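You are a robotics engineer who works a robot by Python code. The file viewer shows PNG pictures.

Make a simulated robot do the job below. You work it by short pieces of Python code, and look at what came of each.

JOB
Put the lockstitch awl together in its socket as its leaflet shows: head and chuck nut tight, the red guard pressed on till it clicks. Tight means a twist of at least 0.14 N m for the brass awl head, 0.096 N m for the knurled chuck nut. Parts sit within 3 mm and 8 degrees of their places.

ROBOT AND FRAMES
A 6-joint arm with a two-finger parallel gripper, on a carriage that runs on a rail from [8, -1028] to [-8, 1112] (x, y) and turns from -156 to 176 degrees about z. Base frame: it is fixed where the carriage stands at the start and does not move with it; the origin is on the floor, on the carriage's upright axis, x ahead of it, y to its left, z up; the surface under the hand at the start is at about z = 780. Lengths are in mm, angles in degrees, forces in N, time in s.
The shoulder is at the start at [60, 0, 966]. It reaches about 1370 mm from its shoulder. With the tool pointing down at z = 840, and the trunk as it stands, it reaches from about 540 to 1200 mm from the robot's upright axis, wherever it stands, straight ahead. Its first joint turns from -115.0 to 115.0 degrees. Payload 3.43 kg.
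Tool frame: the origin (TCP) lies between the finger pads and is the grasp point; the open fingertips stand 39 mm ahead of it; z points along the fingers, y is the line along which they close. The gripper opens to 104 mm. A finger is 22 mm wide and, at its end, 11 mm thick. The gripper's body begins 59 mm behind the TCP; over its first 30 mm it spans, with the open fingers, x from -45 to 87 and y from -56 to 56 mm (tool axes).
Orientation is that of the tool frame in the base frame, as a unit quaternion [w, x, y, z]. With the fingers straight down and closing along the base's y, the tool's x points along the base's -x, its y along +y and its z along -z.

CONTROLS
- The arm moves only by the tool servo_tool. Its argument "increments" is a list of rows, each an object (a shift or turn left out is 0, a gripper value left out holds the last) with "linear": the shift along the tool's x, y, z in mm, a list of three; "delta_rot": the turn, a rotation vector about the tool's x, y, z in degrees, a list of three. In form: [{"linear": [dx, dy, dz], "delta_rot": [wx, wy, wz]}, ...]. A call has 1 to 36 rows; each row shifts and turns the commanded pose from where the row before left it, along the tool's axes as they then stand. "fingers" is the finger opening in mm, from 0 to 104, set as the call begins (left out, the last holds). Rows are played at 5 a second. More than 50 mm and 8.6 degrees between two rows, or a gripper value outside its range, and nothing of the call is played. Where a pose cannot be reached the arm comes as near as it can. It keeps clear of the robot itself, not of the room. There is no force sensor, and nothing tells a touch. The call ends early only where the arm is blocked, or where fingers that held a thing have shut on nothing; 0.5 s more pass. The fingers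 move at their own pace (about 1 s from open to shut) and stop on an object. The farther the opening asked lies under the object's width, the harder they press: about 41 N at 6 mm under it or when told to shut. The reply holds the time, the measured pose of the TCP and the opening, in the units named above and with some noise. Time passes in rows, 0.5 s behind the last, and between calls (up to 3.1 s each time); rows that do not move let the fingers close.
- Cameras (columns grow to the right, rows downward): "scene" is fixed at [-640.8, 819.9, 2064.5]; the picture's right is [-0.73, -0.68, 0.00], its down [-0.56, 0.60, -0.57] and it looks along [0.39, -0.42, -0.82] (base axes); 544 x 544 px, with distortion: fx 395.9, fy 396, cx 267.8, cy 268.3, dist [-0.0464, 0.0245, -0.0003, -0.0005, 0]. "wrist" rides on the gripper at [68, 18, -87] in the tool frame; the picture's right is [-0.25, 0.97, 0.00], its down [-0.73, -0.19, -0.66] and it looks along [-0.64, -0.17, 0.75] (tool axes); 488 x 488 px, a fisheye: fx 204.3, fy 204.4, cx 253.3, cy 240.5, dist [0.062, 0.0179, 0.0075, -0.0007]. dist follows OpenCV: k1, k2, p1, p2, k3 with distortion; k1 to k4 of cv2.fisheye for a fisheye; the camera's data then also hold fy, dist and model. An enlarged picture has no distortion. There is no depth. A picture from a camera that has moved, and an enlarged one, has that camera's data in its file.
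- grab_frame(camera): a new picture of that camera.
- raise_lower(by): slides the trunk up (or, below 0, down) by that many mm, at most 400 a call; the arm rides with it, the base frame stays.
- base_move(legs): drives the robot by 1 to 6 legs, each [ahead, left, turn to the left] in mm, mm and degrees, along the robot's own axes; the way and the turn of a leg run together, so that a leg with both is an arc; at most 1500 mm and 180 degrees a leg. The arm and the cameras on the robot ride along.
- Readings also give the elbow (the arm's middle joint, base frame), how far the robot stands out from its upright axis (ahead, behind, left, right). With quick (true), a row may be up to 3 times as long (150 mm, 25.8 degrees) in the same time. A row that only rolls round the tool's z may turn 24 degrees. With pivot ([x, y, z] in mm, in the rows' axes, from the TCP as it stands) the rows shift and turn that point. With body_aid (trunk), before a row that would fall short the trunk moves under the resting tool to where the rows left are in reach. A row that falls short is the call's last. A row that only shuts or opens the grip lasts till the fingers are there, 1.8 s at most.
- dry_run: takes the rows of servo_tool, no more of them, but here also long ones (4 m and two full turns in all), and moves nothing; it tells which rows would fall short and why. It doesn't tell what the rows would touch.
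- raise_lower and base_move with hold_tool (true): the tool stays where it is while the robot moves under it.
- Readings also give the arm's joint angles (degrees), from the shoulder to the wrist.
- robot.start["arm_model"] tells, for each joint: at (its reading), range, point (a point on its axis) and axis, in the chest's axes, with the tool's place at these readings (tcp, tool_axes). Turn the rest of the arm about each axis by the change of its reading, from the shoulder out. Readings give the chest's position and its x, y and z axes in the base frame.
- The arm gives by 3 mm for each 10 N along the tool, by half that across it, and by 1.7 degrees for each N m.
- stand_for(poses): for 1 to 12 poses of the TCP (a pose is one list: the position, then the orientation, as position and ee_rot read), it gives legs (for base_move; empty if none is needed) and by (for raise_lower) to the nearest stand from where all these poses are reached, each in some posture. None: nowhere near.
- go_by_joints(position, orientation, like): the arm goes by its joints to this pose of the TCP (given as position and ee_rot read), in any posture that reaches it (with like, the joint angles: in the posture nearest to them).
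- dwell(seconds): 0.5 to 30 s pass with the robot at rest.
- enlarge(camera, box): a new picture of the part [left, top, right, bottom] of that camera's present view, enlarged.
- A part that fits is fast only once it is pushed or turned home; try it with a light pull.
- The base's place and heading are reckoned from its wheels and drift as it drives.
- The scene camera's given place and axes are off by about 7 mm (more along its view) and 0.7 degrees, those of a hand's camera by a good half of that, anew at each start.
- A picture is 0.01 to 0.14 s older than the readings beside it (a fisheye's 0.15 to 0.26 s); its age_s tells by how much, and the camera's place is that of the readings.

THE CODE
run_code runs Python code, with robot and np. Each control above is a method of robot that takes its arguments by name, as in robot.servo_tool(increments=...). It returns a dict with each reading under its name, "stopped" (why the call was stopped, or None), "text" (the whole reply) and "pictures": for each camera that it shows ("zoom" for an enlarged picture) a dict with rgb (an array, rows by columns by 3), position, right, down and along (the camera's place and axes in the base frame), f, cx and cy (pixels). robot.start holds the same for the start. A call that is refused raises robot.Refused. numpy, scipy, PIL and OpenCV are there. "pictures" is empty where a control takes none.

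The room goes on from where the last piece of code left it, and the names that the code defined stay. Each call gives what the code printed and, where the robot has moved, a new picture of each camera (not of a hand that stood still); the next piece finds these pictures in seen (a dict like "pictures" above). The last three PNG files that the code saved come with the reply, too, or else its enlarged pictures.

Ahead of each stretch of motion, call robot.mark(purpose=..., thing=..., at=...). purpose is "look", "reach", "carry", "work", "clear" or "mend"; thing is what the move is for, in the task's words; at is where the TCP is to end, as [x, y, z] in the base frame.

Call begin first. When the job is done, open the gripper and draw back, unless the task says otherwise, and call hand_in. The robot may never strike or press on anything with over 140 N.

Request:
begin()

```text
The code runs in /workdir/runs/start0.
time: 0.0
position: [965.0, 211.1, 1119.0]
ee_rot: [0.001, 0.0, 1.0, 0.0]
opening: 103.9
joint angles: [-13.2, 40.6, 0.0, 71.1, 0.0, 68.4, 13.2]
elbow: [531.1, 110.0, 1460.7]
trunk travel left (down, up): [-581.0, 409.0]
robot x, y, heading: [1.6, 2.2, 0.0]
stands out: [1025.0, 318.0, 1343.0, 1259.0]
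chest position: [-0.3, 0.5, 966.4]
chest axes: [[1.0, 0.0, 0.0], [0.0, 1.0, 0.0], [0.0, 0.0, 1.0]]
at 0 s; pictures: scene, wrist
```

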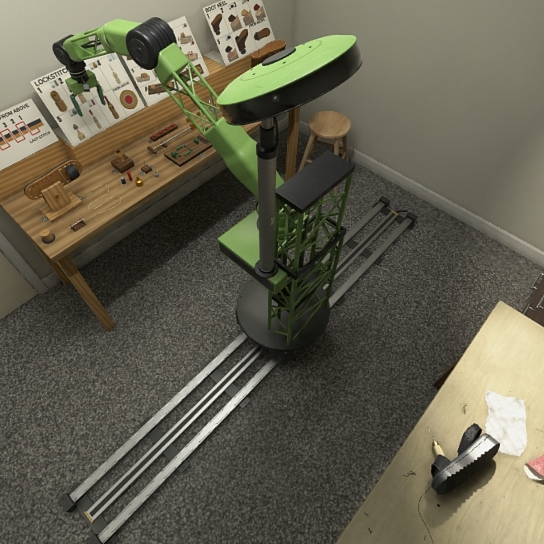

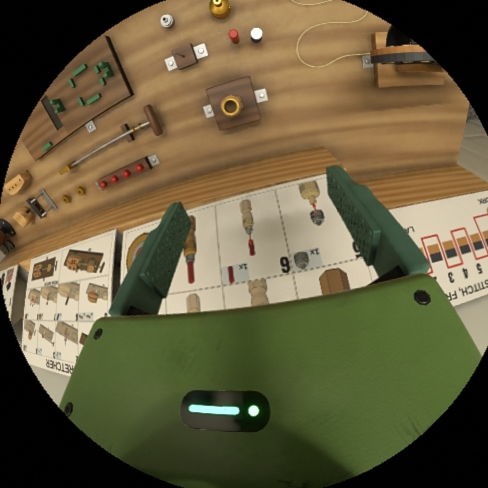

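```python
print(robot.start.keys())
for k,v in robot.start.items():
    if k not in('pictures','text'): print(k,v)
for c,p in robot.start['pictures'].items():
    print(c,{k:v for k,v in p.items() if k!='rgb'})
a=robot.enlarge(camera='scene',box=[20,40,160,180])
b=robot.enlarge(camera='scene',box=[90,130,180,220])
c=robot.enlarge(camera='wrist',box=[140,0,300,160])
```

```text
dict_keys(['stopped', 'text', 'time', 'position', 'ee_rot', 'opening', 'joint angles', 'elbow', 'trunk travel left (down, up)', 'robot x, y, heading', 'stands out', 'chest position', 'chest axes', 'pictures', 'arm_model'])
stopped None
time 0.0
position [965.0, 211.1, 1119.0]
ee_rot [0.001, 0.0, 1.0, 0.0]
opening 103.9
joint angles [-13.2, 40.6, 0.0, 71.1, 0.0, 68.4, 13.2]
elbow [531.1, 110.0, 1460.7]
trunk travel left (down, up) [-581.0, 409.0]
robot x, y, heading [1.6, 2.2, 0.0]
stands out [1025.0, 318.0, 1343.0, 1259.0]
chest position [-0.3, 0.5, 966.4]
chest axes [[1.0, 0.0, 0.0], [0.0, 1.0, 0.0], [0.0, 0.0, 1.0]]
arm_model {'at': [-13.15, 40.58, 0.0, 71.06, -0.01, 68.35, 13.15], 'range': [[-112.0, 112.0], [-18.0, 155.0], [0.0, 0.0], [2.0, 147.0], [-164.0, 164.0], [-115.0, 115.0], [-172.0, 172.0]], 'point': [[60.0, 0.0, -100.0], [60.0, 0.0, 0.0], [191.1, 30.6, 157.2], [531.4, 110.1, 493.9], [681.3, 145.2, 482.7], [964.4, 211.3, 367.4], [964.4, 211.3, 297.4]], 'axis': [[0.0, 0.0, -1.0], [-0.2275, 0.9738, 0.0], [0.0, 0.0, 0.0], [-0.2275, 0.9738, 0.0], [0.9051, 0.2115, -0.3688], [-0.2276, 0.9738, -0.0001], [0.0001, -0.0001, -1.0]], 'slides': [False, False, False, False, False, False, False], 'tcp': [964.5, 211.3, 152.9], 'tool_axes': [[-1.0, 0.0, -0.0001], [0.0, 1.0, -0.0001], [0.0001, -0.0001, -1.0]]}
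scene {'position': array([-640.8,  819.9, 2064.5]), 'right': array([-0.7315, -0.6818,  0.    ]), 'down': array([-0.5594,  0.6002, -0.5716]), 'along': array([ 0.3897, -0.4182, -0.8205]), 'f': 395.9, 'cx': 267.8, 'cy': 268.3, 'fy': 396.0, 'dist': array([-0.0464,  0.0245, -0.0003, -0.0005,  0.    ]), 'model': 'radial', 'age_s': 0.059}
wrist {'position': array([ 896.8,  230.3, 1206.6]), 'right': array([ 2.533e-01,  9.674e-01, -7.000e-04]), 'down': array([ 0.7297, -0.1905,  0.6567]), 'along': array([ 0.6352, -0.1668, -0.7542]), 'f': 204.3, 'cx': 253.3, 'cy': 240.5, 'fy': 204.4, 'dist': array([ 0.062 ,  0.0179,  0.0075, -0.0007]), 'model': 'fisheye', 'age_s': 0.182}
at 0 s; pictures: 002_zoom.png, 003_zoom.png, 004_zoom.png
```

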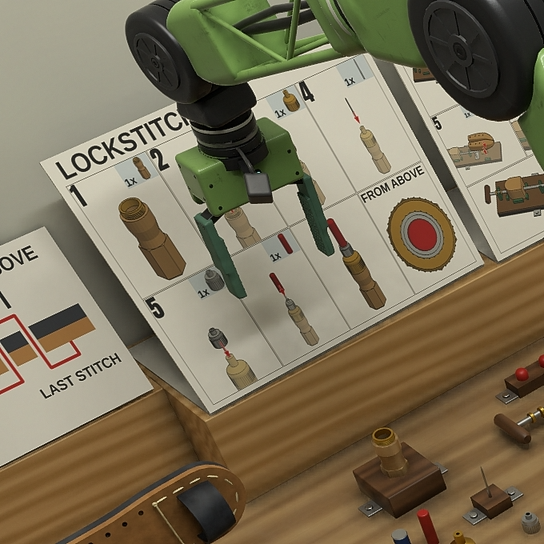

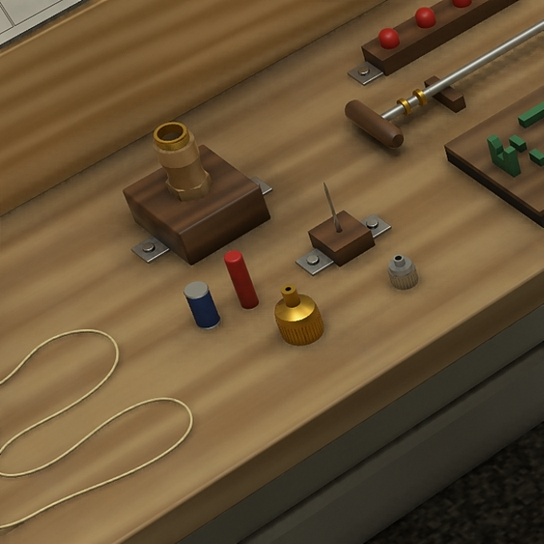

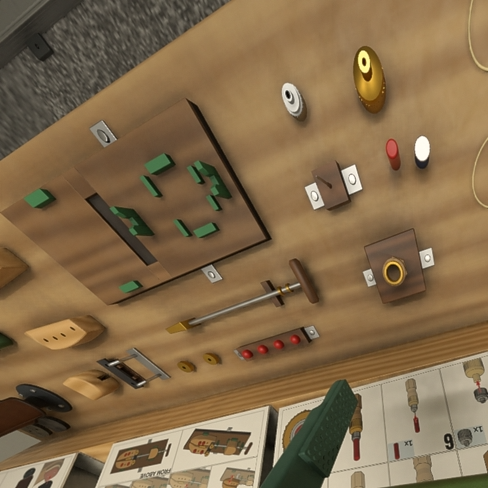

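```python
a=robot.enlarge(camera='scene',box=[25,70,105,150])
b=robot.enlarge(camera='scene',box=[85,45,155,115])
c=robot.enlarge(camera='wrist',box=[170,160,370,360])
```

```text
at 0 s; pictures: 005_zoom.png, 006_zoom.png, 007_zoom.png
```

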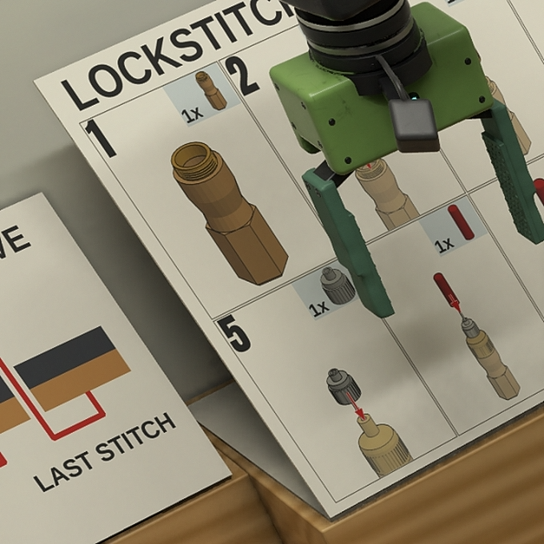

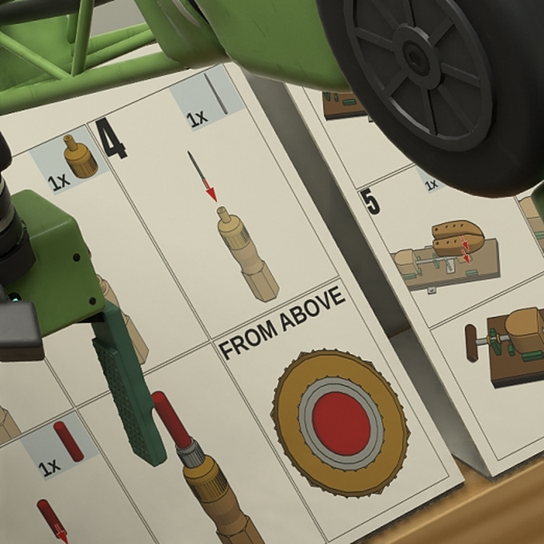

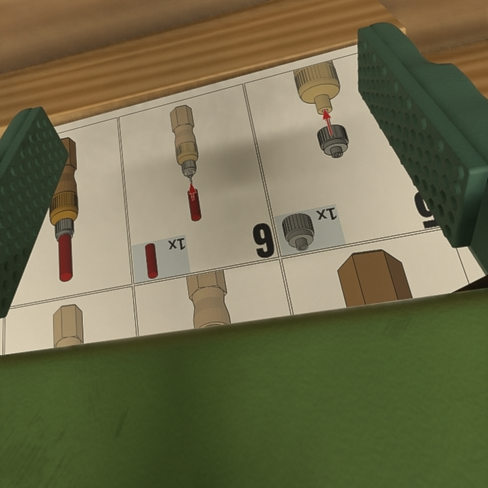

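```python
import cv2, pickle
from PIL import Image, ImageDraw
from scipy.spatial.transform import Rotation as R
def zoom(cam,cx,cy,h):
    r=robot.enlarge(camera=cam,box=[int(round(cx-h)),int(round(cy-h)),int(round(cx+h)),int(round(cy+h))])
    p=r['pictures']['zoom']
    return p
def info(p): print({k:v for k,v in p.items() if k!='rgb'}, p['rgb'].shape)
r=robot.enlarge(camera='wrist',box=[190,62,272,144]); print(r['text'], r.keys())
z1=r['pictures']['zoom']; info(z1)
z2=zoom('wrist',230,41,41); info(z2)
z3=zoom('wrist',180,41,41); info(z3)
```

```text
3.84 times; it has an f, cx and cy of its own dict_keys(['stopped', 'text', '3.84 times; it has an f, cx and cy of its own', 'pictures'])
{'position': array([ 896.8,  230.3, 1206.6]), 'right': array([ 2.533e-01,  9.674e-01, -7.000e-04]), 'down': array([ 0.7297, -0.1905,  0.6567]), 'along': array([ 0.6352, -0.1668, -0.7542]), 'f': 784.5, 'cx': 355.5, 'cy': 882.7, 'age_s': 0.182} (488, 488, 3)
{'position': array([ 896.8,  230.3, 1206.6]), 'right': array([ 2.533e-01,  9.674e-01, -7.000e-04]), 'down': array([ 0.7297, -0.1905,  0.6567]), 'along': array([ 0.6352, -0.1668, -0.7542]), 'f': 511.8, 'cx': 338.1, 'cy': 960.8, 'age_s': 0.182} (488, 488, 3)
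{'position': array([ 896.8,  230.3, 1206.6]), 'right': array([ 2.533e-01,  9.674e-01, -7.000e-04]), 'down': array([ 0.7297, -0.1905,  0.6567]), 'along': array([ 0.6352, -0.1668, -0.7542]), 'f': 249.6, 'cx': 535.2, 'cy': 535.2, 'age_s': 0.182} (488, 488, 3)
at 0 s; pictures: 008_zoom.png, 009_zoom.png, 010_zoom.png
```

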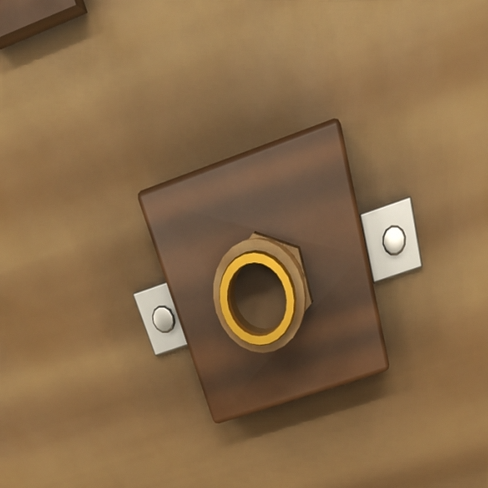

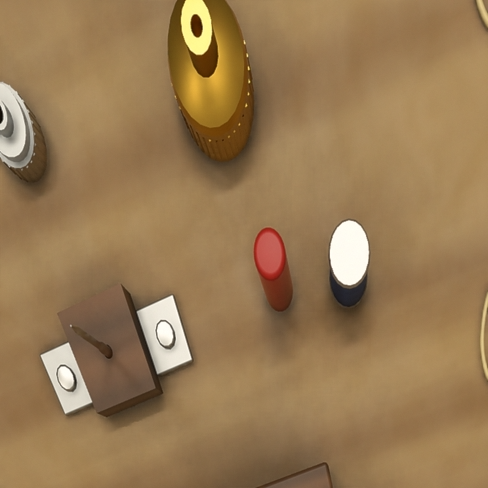

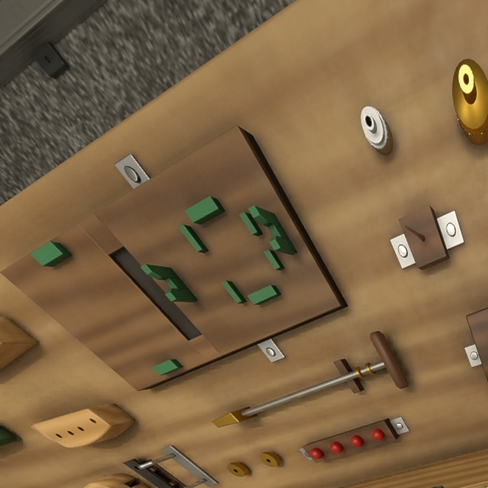

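```python
s1=zoom('scene',122,163,18); info(s1)
s2=zoom('scene',131,180,18); info(s2)
s3=zoom('scene',150,170,18); info(s3)
```

```text
{'position': array([-640.8,  819.9, 2064.5]), 'right': array([-0.7315, -0.6818,  0.    ]), 'down': array([-0.5594,  0.6002, -0.5716]), 'along': array([ 0.3897, -0.4182, -0.8205]), 'f': 5843.5, 'cx': 2441.7, 'cy': 1838.7, 'age_s': 0.059} (544, 544, 3)
{'position': array([-640.8,  819.9, 2064.5]), 'right': array([-0.7315, -0.6818,  0.    ]), 'down': array([-0.5594,  0.6002, -0.5716]), 'along': array([ 0.3897, -0.4182, -0.8205]), 'f': 5870.1, 'cx': 2314.4, 'cy': 1589.9, 'age_s': 0.059} (544, 544, 3)
{'position': array([-640.8,  819.9, 2064.5]), 'right': array([-0.7315, -0.6818,  0.    ]), 'down': array([-0.5594,  0.6002, -0.5716]), 'along': array([ 0.3897, -0.4182, -0.8205]), 'f': 5883.4, 'cx': 2033.4, 'cy': 1741.6, 'age_s': 0.059} (544, 544, 3)
at 0 s; pictures: 011_zoom.png, 012_zoom.png, 013_zoom.png
```

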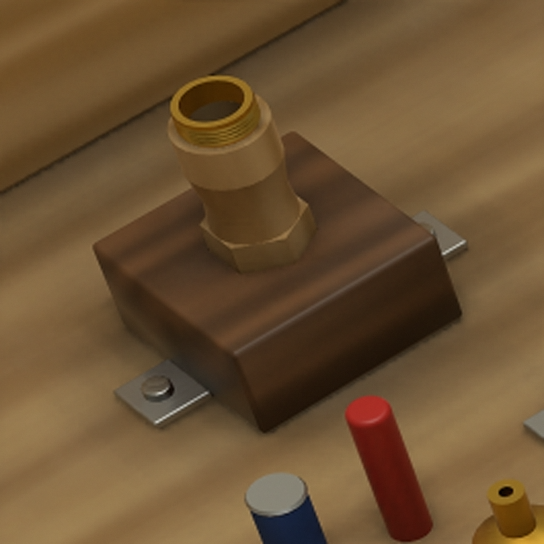

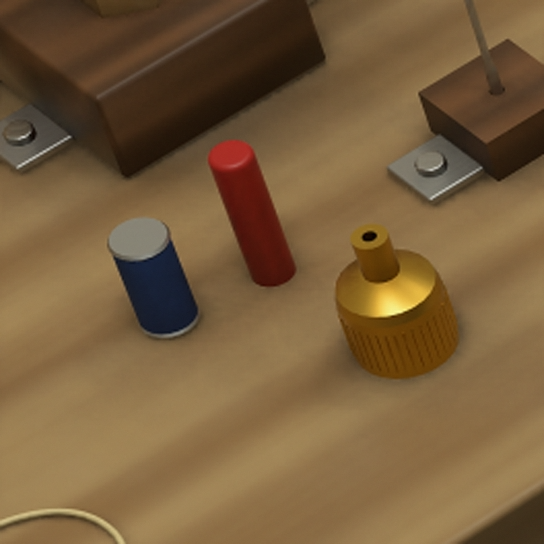

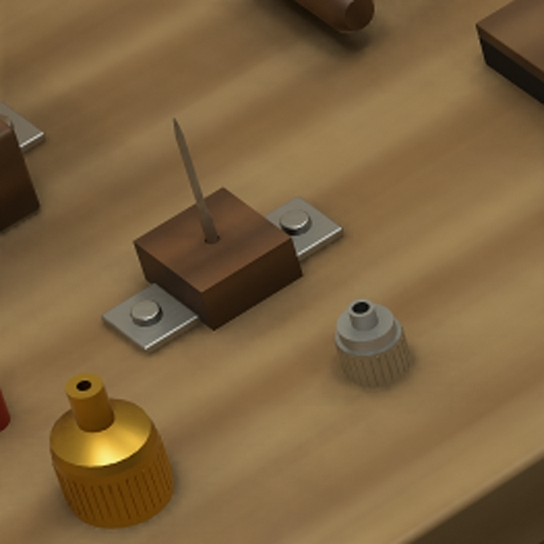

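```python
np.set_printoptions(precision=2,suppress=True)
def ray(p,u,v):
    if p.get('model')=='fisheye':
        K=np.array([[p['f'],0,p['cx']],[0,p['fy'],p['cy']],[0,0,1]])
        xd=(u-p['cx'])/p['f']; yd=(v-p['cy'])/p['fy']; td=np.hypot(xd,yd); k=p['dist']; t=td
        for _ in range(30):
            t=t-(t*(1+k[0]*t**2+k[1]*t**4+k[2]*t**6+k[3]*t**8)-td)/(1+3*k[0]*t**2+5*k[1]*t**4+7*k[2]*t**6+9*k[3]*t**8)
        d=np.array([np.sin(t)*xd/td,np.sin(t)*yd/td,np.cos(t)])
    elif p.get('model')=='radial':
        K=np.array([[p['f'],0,p['cx']],[0,p['fy'],p['cy']],[0,0,1]])
        x=cv2.undistortPoints(np.array([[[u,v]]],float),K,p['dist'])[0,0]; d=np.array([x[0],x[1],1])
    else:
        d=np.array([(u-p['cx'])/p['f'],(v-p['cy'])/p['f'],1])
    d=d[0]*p['right']+d[1]*p['down']+d[2]*p['along']
    return np.array(p['position'],float), d/np.linalg.norm(d)
def onz(p,u,v,z):
    o,d=ray(p,u,v); return o+d*(z-o[2])/d[2]
def tri(obs):
    A=np.zeros((3,3));b=np.zeros(3);rs=[ray(*o) for o in obs]
    for o,d in rs:
        M=np.eye(3)-np.outer(d,d);A+=M;b+=M@o
    X=np.linalg.solve(A,b)
    return X,[round(float(np.linalg.norm(np.cross(X-o,d))),2) for o,d in rs]
def proj(p,X):
    q=np.array(X,float)-p['position']; c=np.stack([q@p['right'],q@p['down'],q@p['along']],-1)
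    if p.get('model')=='fisheye':
        r=np.hypot(c[...,0],c[...,1]); t=np.arctan2(r,c[...,2]);k=p['dist']
        td=t*(1+k[0]*t**2+k[1]*t**4+k[2]*t**6+k[3]*t**8)
        return np.stack([p['cx']+p['f']*td*c[...,0]/r,p['cy']+p['fy']*td*c[...,1]/r],-1)
    x=c[...,0]/c[...,2];y=c[...,1]/c[...,2]
    if p.get('model')=='radial':
        k=p['dist'];r2=x*x+y*y;s=1+k[0]*r2+k[1]*r2**2
        x,y=x*s+2*k[2]*x*y+k[3]*(r2+2*x*x),y*s+k[2]*(r2+2*y*y)+2*k[3]*x*y
    return np.stack([p['cx']+p['f']*x,p['cy']+p['f']*y],-1)
pts={'handle top':[(z1,257,298),(s1,212,101)],
'bobbin top':[(z2,349,253),(s2,139,237)],
'guard top':[(z2,270,252),(s2,232,154)],
'head top':[(z2,197,25),(s2,369,236)],
'nut top':[(z3,369,121),(s3,361,307)],
'needle base':[(z2,108,353),(s3,211,239)],
'needle tip':[(z2,71,326),(s3,175,118)],
'screwL sock':[(z1,394,240),(s1,157,384)],
'screwL needle':[(z2,166,334),(s3,146,310)],
'screwR needle':[(z2,66,378),(s3,295,220)],
'sock corner':[(z1,339,120),(s1,234,353)],
'sock corner2':[(z1,139,193),(s1,433,233)],
}
for k,o in pts.items(): print(k,*tri(o))
for k,(p,u,v) in {'plate':(s1,160,426),'bob':(s2,169,317),'guard':(s2,272,270),'head':(s2,406,340),'nut':(s3,379,362)}.items(): print(k,onz(p,u,v,780))
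print(onz(z1,410,198,782))
```

```text
handle top [914.41 190.83 852.81] [2.24, 2.24]
bobbin top [807.49 260.65 800.81] [1.85, 1.85]
guard top [801.28 224.81 815.35] [2.07, 2.07]
head top [742.72 215.82 812.45] [2.82, 2.82]
nut top [730.76 123.14 792.44] [3.94, 3.94]
needle base [802.44 130.65 782.57] [4.13, 4.13]
needle tip [801.71 130.2  831.7 ] [3.9, 3.9]
screwL sock [914.16 244.01 769.98] [1.4, 1.4]
screwL needle [801.82 161.16 771.85] [3.12, 3.12]
screwR needle [802.2  100.36 771.92] [4.3, 4.3]
sock corner [874.05 231.21 798.71] [1.57, 1.57]
sock corner2 [874.29 151.94 799.93] [3.02, 3.02]
plate [885.15 260.63 780.  ]
bob [794.55 268.21 780.  ]
guard [788.53 233.44 780.  ]
head [731.63 223.7  780.  ]
nut [718.74 132.76 780.  ]
[901.89 251.63 782.  ]
at 0 s; pictures: none, as the robot has not moved
```

```python
np.set_printoptions(precision=4,suppress=True)
for i in range(4):
    r=robot.grab_frame(camera='wrist'); p=r['pictures']['wrist']; print(r['text'],list(r.keys()),p['position'],p['right'],p['along'])
W0=p
f1=zoom('wrist',165,235,45); f2=zoom('wrist',350,200,45); info(f1)
lf=zoom('wrist',260,210,130)
```

```text
taken ['stopped', 'text', 'taken', 'pictures'] [ 896.8  230.3 1206.6] [ 0.2533  0.9674 -0.0007] [ 0.6352 -0.1668 -0.7542]
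taken ['stopped', 'text', 'taken', 'pictures'] [ 896.8  230.3 1206.6] [ 0.2533  0.9674 -0.0007] [ 0.6352 -0.1668 -0.7542]
taken ['stopped', 'text', 'taken', 'pictures'] [ 896.8  230.3 1206.6] [ 0.2533  0.9674 -0.0007] [ 0.6352 -0.1668 -0.7542]
taken ['stopped', 'text', 'taken', 'pictures'] [ 896.8  230.3 1206.6] [ 0.2533  0.9674 -0.0007] [ 0.6352 -0.1668 -0.7542]
{'position': array([ 896.8,  230.3, 1206.6]), 'right': array([ 0.2533,  0.9674, -0.0007]), 'down': array([ 0.7297, -0.1905,  0.6567]), 'along': array([ 0.6352, -0.1668, -0.7542]), 'f': 912.2, 'cx': 683.4, 'cy': 272.8, 'age_s': 0.182} (488, 488, 3)
at 0 s; pictures: 018_zoom.png, 019_zoom.png, 020_zoom.png
```

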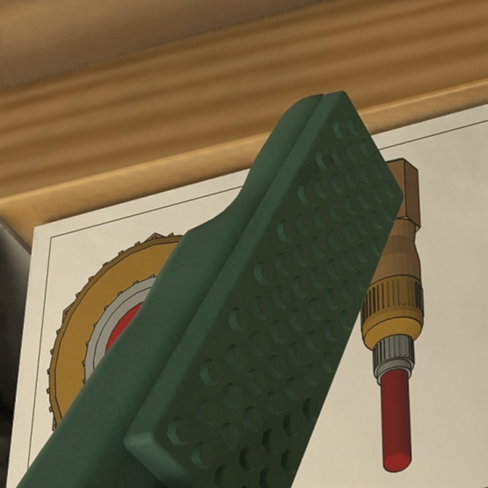

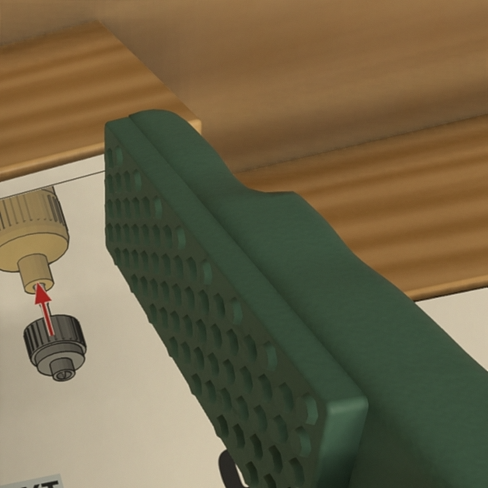

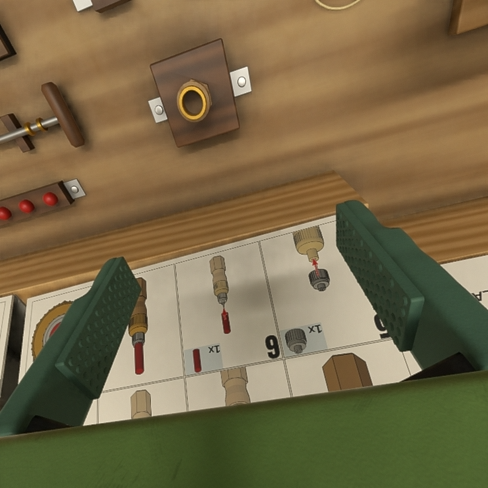

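```python
np.set_printoptions(precision=2,suppress=True)
R0=R.from_matrix(np.array([[-1,0,0],[0,1,0],[0,0,-1.]]))
def Rpsi(psi): return R0*R.from_rotvec([0,0,psi],degrees=True)
def q2R(q): return R.from_quat([q[1],q[2],q[3],q[0]])
cmd={'p':np.array([964.5,211.3,1119.3]),'psi':0.0}
LOG=[]
def psi_of(r):
    M=(R0.inv()*q2R(r['ee_rot'])).as_matrix()
    return np.degrees(np.arctan2(M[1,0]-M[0,1],M[0,0]+M[1,1]))
def rep(r):
    zt=q2R(r['ee_rot']).as_matrix()[:,2]
    print('t',r['time'],'pos',r['position'],'cmd',cmd['p'],'d',np.array(r['position'])-cmd['p'],'psi %.2f/%.2f'%(psi_of(r),cmd['psi']),'tilt',np.degrees(zt[:2]),'open',r['opening'],'J',r['joint angles'],'stop',r['stopped'])
def rows_to(p0,psi0,p1,psi1,step=40,rstep=8.0,n=None):
    p0=np.array(p0,float);p1=np.array(p1,float)
    if n is None: n=max(1,int(np.ceil(np.linalg.norm(p1-p0)/step-1e-9)),int(np.ceil(abs(psi1-psi0)/rstep-1e-9)))
    rows=[]
    for i in range(n):
        ps=psi0+(psi1-psi0)*i/n
        rows.append({'linear':[float(x) for x in Rpsi(ps).inv().apply((p1-p0)/n)],'delta_rot':[0,0,float((psi1-psi0)/n)]})
    return rows
def path(wps,fingers=None,hold=0,quiet=False):
    global last
    rows=[];p=cmd['p'];ps=cmd['psi']
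    for w in wps:
        p1=np.array(w[0],float);ps1=ps if w[1] is None else w[1]; kw=w[2] if len(w)>2 else {}
        rows+=rows_to(p,ps,p1,ps1,**kw);p=p1;ps=ps1
    rows+=[{'linear':[0,0,0]}]*hold
    kw={} if fingers is None else {'fingers':fingers}
    r=robot.servo_tool(increments=rows,**kw)
    cmd['p']=p;cmd['psi']=ps;last=r
    LOG.append((p.copy(),ps,{k:v for k,v in r.items() if k!='pictures'}))
    if not quiet: rep(r)
    if r['stopped']: print(r['text'])
    return r
def go(p,psi=None,fingers=None,hold=0,**kw): return path([(p,psi,kw)],fingers,hold)
OBJ={'handle':[914.4,190.8,853],'bobbin':[807.5,260.6,801],'guard':[801.3,224.8,815],'head':[742.7,215.8,812],'nut':[730.8,123,792],'needle':[802,130.5,795],
     'sA':[914.2,244,770],'sB':[914.2,138,770]}
VIEWS={}
def snap(name,keys=None,h=41):
    w=robot.grab_frame(camera='wrist')['pictures']['wrist']
    v={'full':w,'cmd':(cmd['p'].copy(),cmd['psi']),'read':{k:x for k,x in last.items() if k!='pictures'},'z':{}}
    for k in (keys if keys is not None else OBJ):
        uv=proj(w,OBJ[k])
        if np.hypot(uv[0]-253,uv[1]-240)>250 or not(0<uv[0]<488 and 0<uv[1]<330): continue
        c=np.clip(uv,h,488-h)
        try: v['z'][k]=zoom('wrist',c[0],c[1],h)
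        except Exception as e: print(k,e)
    VIEWS[name]=v
    return v
last=robot.start
v=snap('v0',h=22)
robot.mark(purpose='reach',thing='bobbin',at=[807,261,830])
r=go([886,236,1010],45,fingers=44)
v=snap('v1',h=30)
print(v['full']['position'],list(v['z']))
a=robot.enlarge(camera='scene',box=[28,45,148,150])['pictures']['zoom'];Image.fromarray(a['rgb']).save('a.png')
a=robot.enlarge(camera='scene',box=[50,55,110,115])['pictures']['zoom'];Image.fromarray(a['rgb']).save('b.png')
```

```text
t 1.6 pos [889.1, 237.6, 1009.0] cmd [ 886.  236. 1010.] d [ 3.1  1.6 -1. ] psi 45.03/45.00 tilt [ 0.21 -0.09] open 43.7 J [-16.1, 39.1, 0.0, 89.1, -0.3, 51.7, 61.2] stop None
[ 852.4  299.1 1096.7] ['handle', 'bobbin', 'guard', 'head', 'nut', 'needle', 'sA', 'sB']
at 2 s; pictures: scene, wrist, a.png, b.png
```

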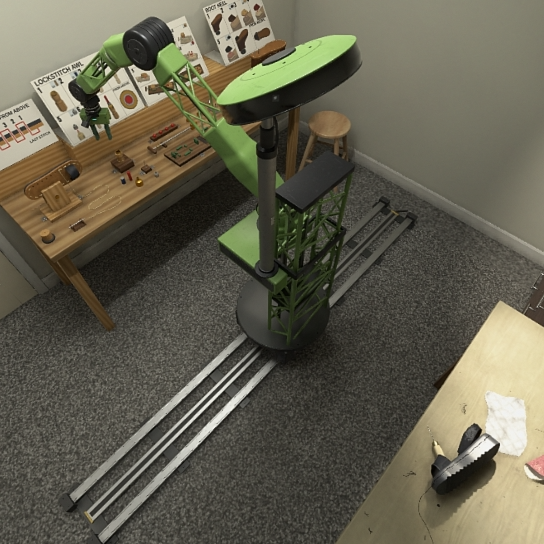

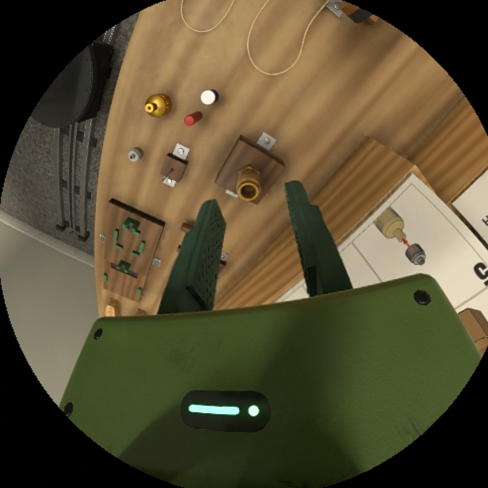

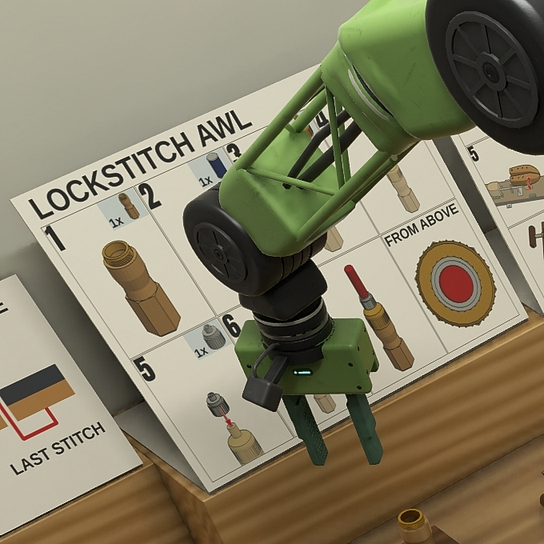

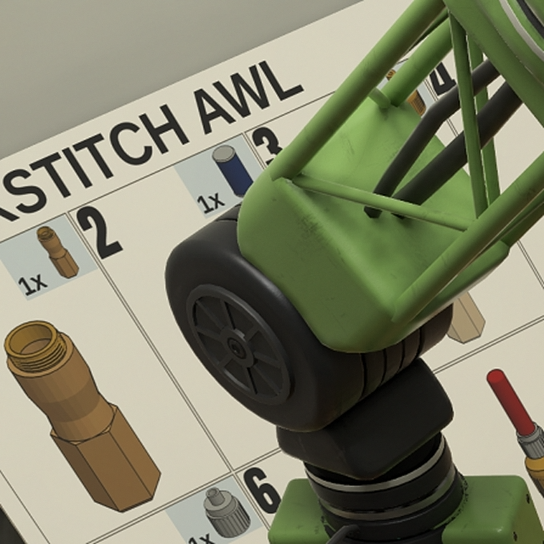

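```python
def camR(p): return np.stack([p['right'],p['down'],p['along']],1)
w0=robot.start['pictures']['wrist']
Rt0=q2R(robot.start['ee_rot']).as_matrix()
print(Rt0.T@(w0['position']-robot.start['position'])); 
np.set_printoptions(precision=4,suppress=True)
print(Rt0.T@camR(w0))
Rt=q2R(r['ee_rot']).as_matrix()
print(r['text'],r['pictures'].keys())
for w in [r['pictures'].get('wrist'),VIEWS['v1']['full'],seen['wrist'],robot.grab_frame(camera='wrist')['pictures']['wrist']]:
    if w is None: continue
    print(w['position'],w['along'],w['age_s'],Rt.T@(w['position']-r['position']))
print(Rt.T@camR(w))
for k,p in VIEWS['v1']['z'].items(): print(k,p['position'],p['f'])
```

```text
[ 68.02  19.2  -87.74]
[[-0.2533 -0.731  -0.6337]
 [ 0.9674 -0.1905 -0.1668]
 [ 0.0012 -0.6552  0.7555]]
time: 1.6
position: [889.1, 237.6, 1009.0]
ee_rot: [0.002, 0.383, 0.924, 0.0]
opening: 43.7
joint angles: [-16.1, 39.1, 0.0, 89.1, -0.3, 51.7, 61.2]
elbow: [518.1, 130.2, 1471.0]
joints allow a turn about the tool's z of: [110.0, -230.0]
trunk travel left (down, up): [-581.0, 409.0]
robot x, y, heading: [1.6, 2.2, 0.0]
stands out: [956.0, 318.0, 1343.0, 1259.0]
chest position: [-0.3, 0.6, 966.3]
chest axes: [[1.0, 0.0, 0.0], [0.0, 1.0, -0.0001], [0.0, 0.0001, 1.0]] dict_keys([])
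[ 852.4  299.1 1096.7] [ 0.3351 -0.5695 -0.7506] 0.176 [ 69.1221  17.6365 -87.9291]
[ 852.4  299.1 1096.7] [ 0.3351 -0.5695 -0.7506] 0.176 [ 69.1221  17.6365 -87.9291]
[ 852.4  299.1 1096.7] [ 0.3351 -0.5695 -0.7506] 0.176 [ 69.1221  17.6365 -87.9291]
[[-0.2512 -0.7289 -0.637 ]
 [ 0.9679 -0.1879 -0.1666]
 [ 0.0017 -0.6584  0.7527]]
handle [ 852.4  299.1 1096.7] 1553.3
bobbin [ 852.4  299.1 1096.7] 1005.4
guard [ 852.4  299.1 1096.7] 1097.9
head [ 852.4  299.1 1096.7] 921.1
nut [ 852.4  299.1 1096.7] 1048.9
needle [ 852.4  299.1 1096.7] 1306.4
sA [ 852.4  299.1 1096.7] 1318.6
sB [ 852.4  299.1 1096.7] 1544.7
at 2 s; pictures: none, as the robot has not moved
```

```python
np.set_printoptions(precision=2,suppress=True)
r=go([807,261,900],90)
v=snap('v2',h=35)
print(v['full']['position'],list(v['z']))
a=robot.enlarge(camera='scene',box=[50,55,120,125])['pictures']['zoom'];Image.fromarray(a['rgb']).save('b.png')
def sheet(ps,name,cols=3):
    ims=[np.array(Image.fromarray(p['rgb'] if isinstance(p,dict) else p).resize((488,488))) for p in ps]
    while len(ims)%cols: ims.append(np.zeros_like(ims[0]))
    Image.fromarray(np.vstack([np.hstack(ims[i:i+cols]) for i in range(0,len(ims),cols)])).save(name)
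sheet([v['z'][k] for k in ['handle','bobbin','guard','head','nut','needle']],'a.png')
```

```text
t 3.2 pos [808.0, 262.6, 900.4] cmd [807. 261. 900.] d [1.  1.6 0.4] psi 90.32/90.00 tilt [ 0.08 -0.24] open 43.7 J [-19.4, 40.7, 0.0, 103.3, -0.3, 35.9, 109.9] stop None
[825.4 331.3 985.5] ['handle', 'bobbin', 'guard', 'head', 'nut', 'needle', 'sA', 'sB']
at 3 s; pictures: scene, wrist, b.png, a.png
```

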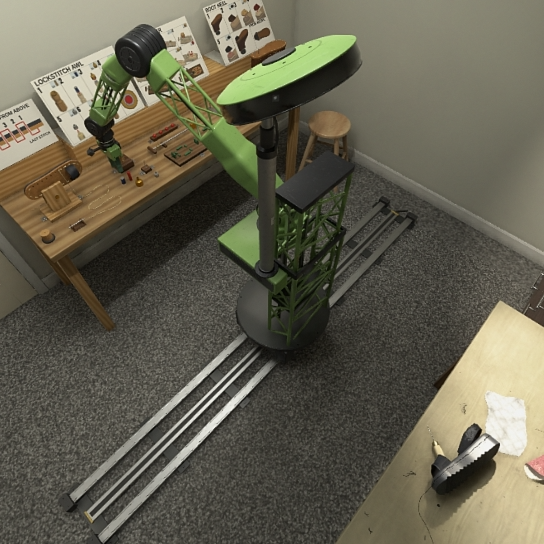

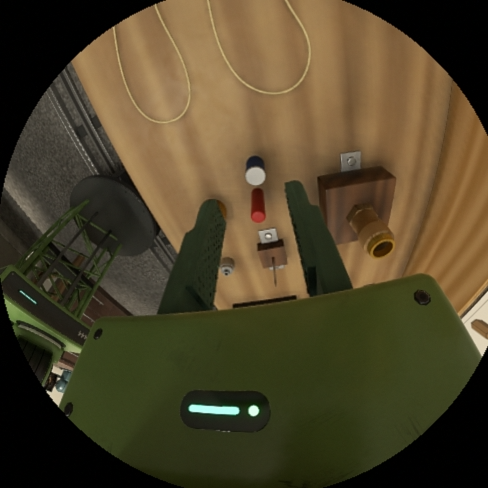

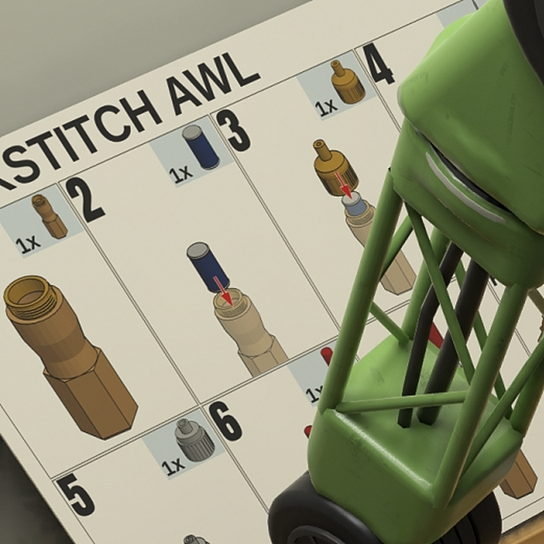

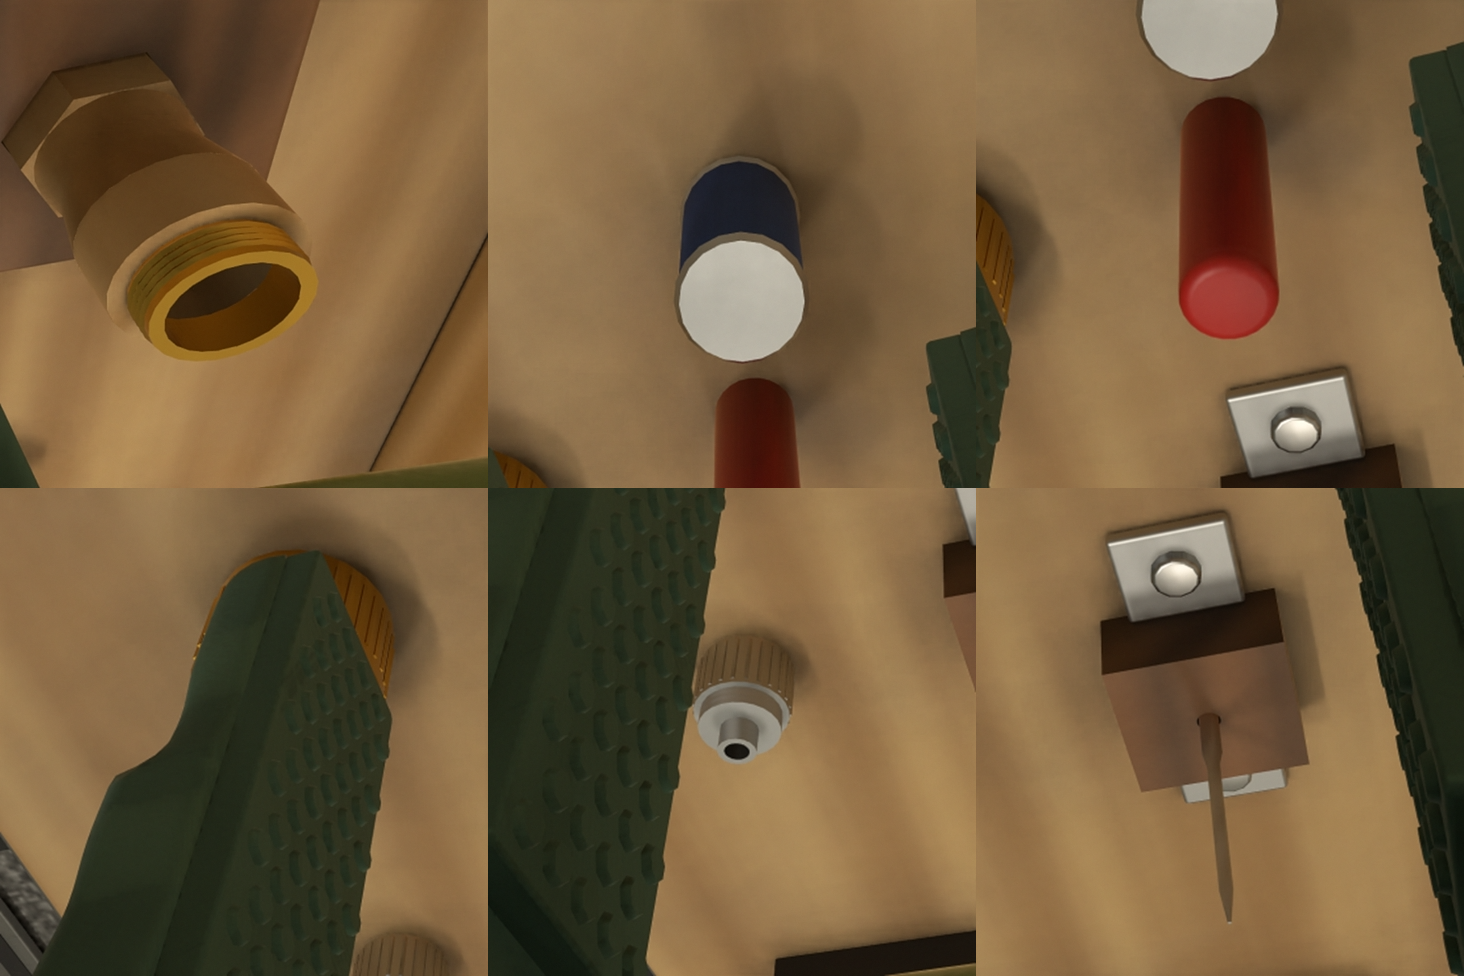

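```python
ks=['handle','bobbin','guard','head','nut','needle','sA','sB']
for n in ['v0','v1']:
    print(n,[k for k in ks if k in VIEWS[n]['z']])
    sheet([VIEWS[n]['z'][k] for k in ks if k in VIEWS[n]['z']],n+'.png',cols=4 if n=='v1' else 4)
v=VIEWS['v2']
v['z']['fl']=zoom('wrist',205,240,45);v['z']['fr']=zoom('wrist',305,225,50);v['z']['sock']=zoom('wrist',358,205,60)
sheet([v['z'][k] for k in ['sA','sock','fl','fr']],'v2.png',cols=2)
```

```text
v0 ['handle', 'bobbin', 'guard', 'head', 'nut', 'needle', 'sA', 'sB']
v1 ['handle', 'bobbin', 'guard', 'head', 'nut', 'needle', 'sA', 'sB']
at 3 s; pictures: v0.png, v1.png, v2.png
```

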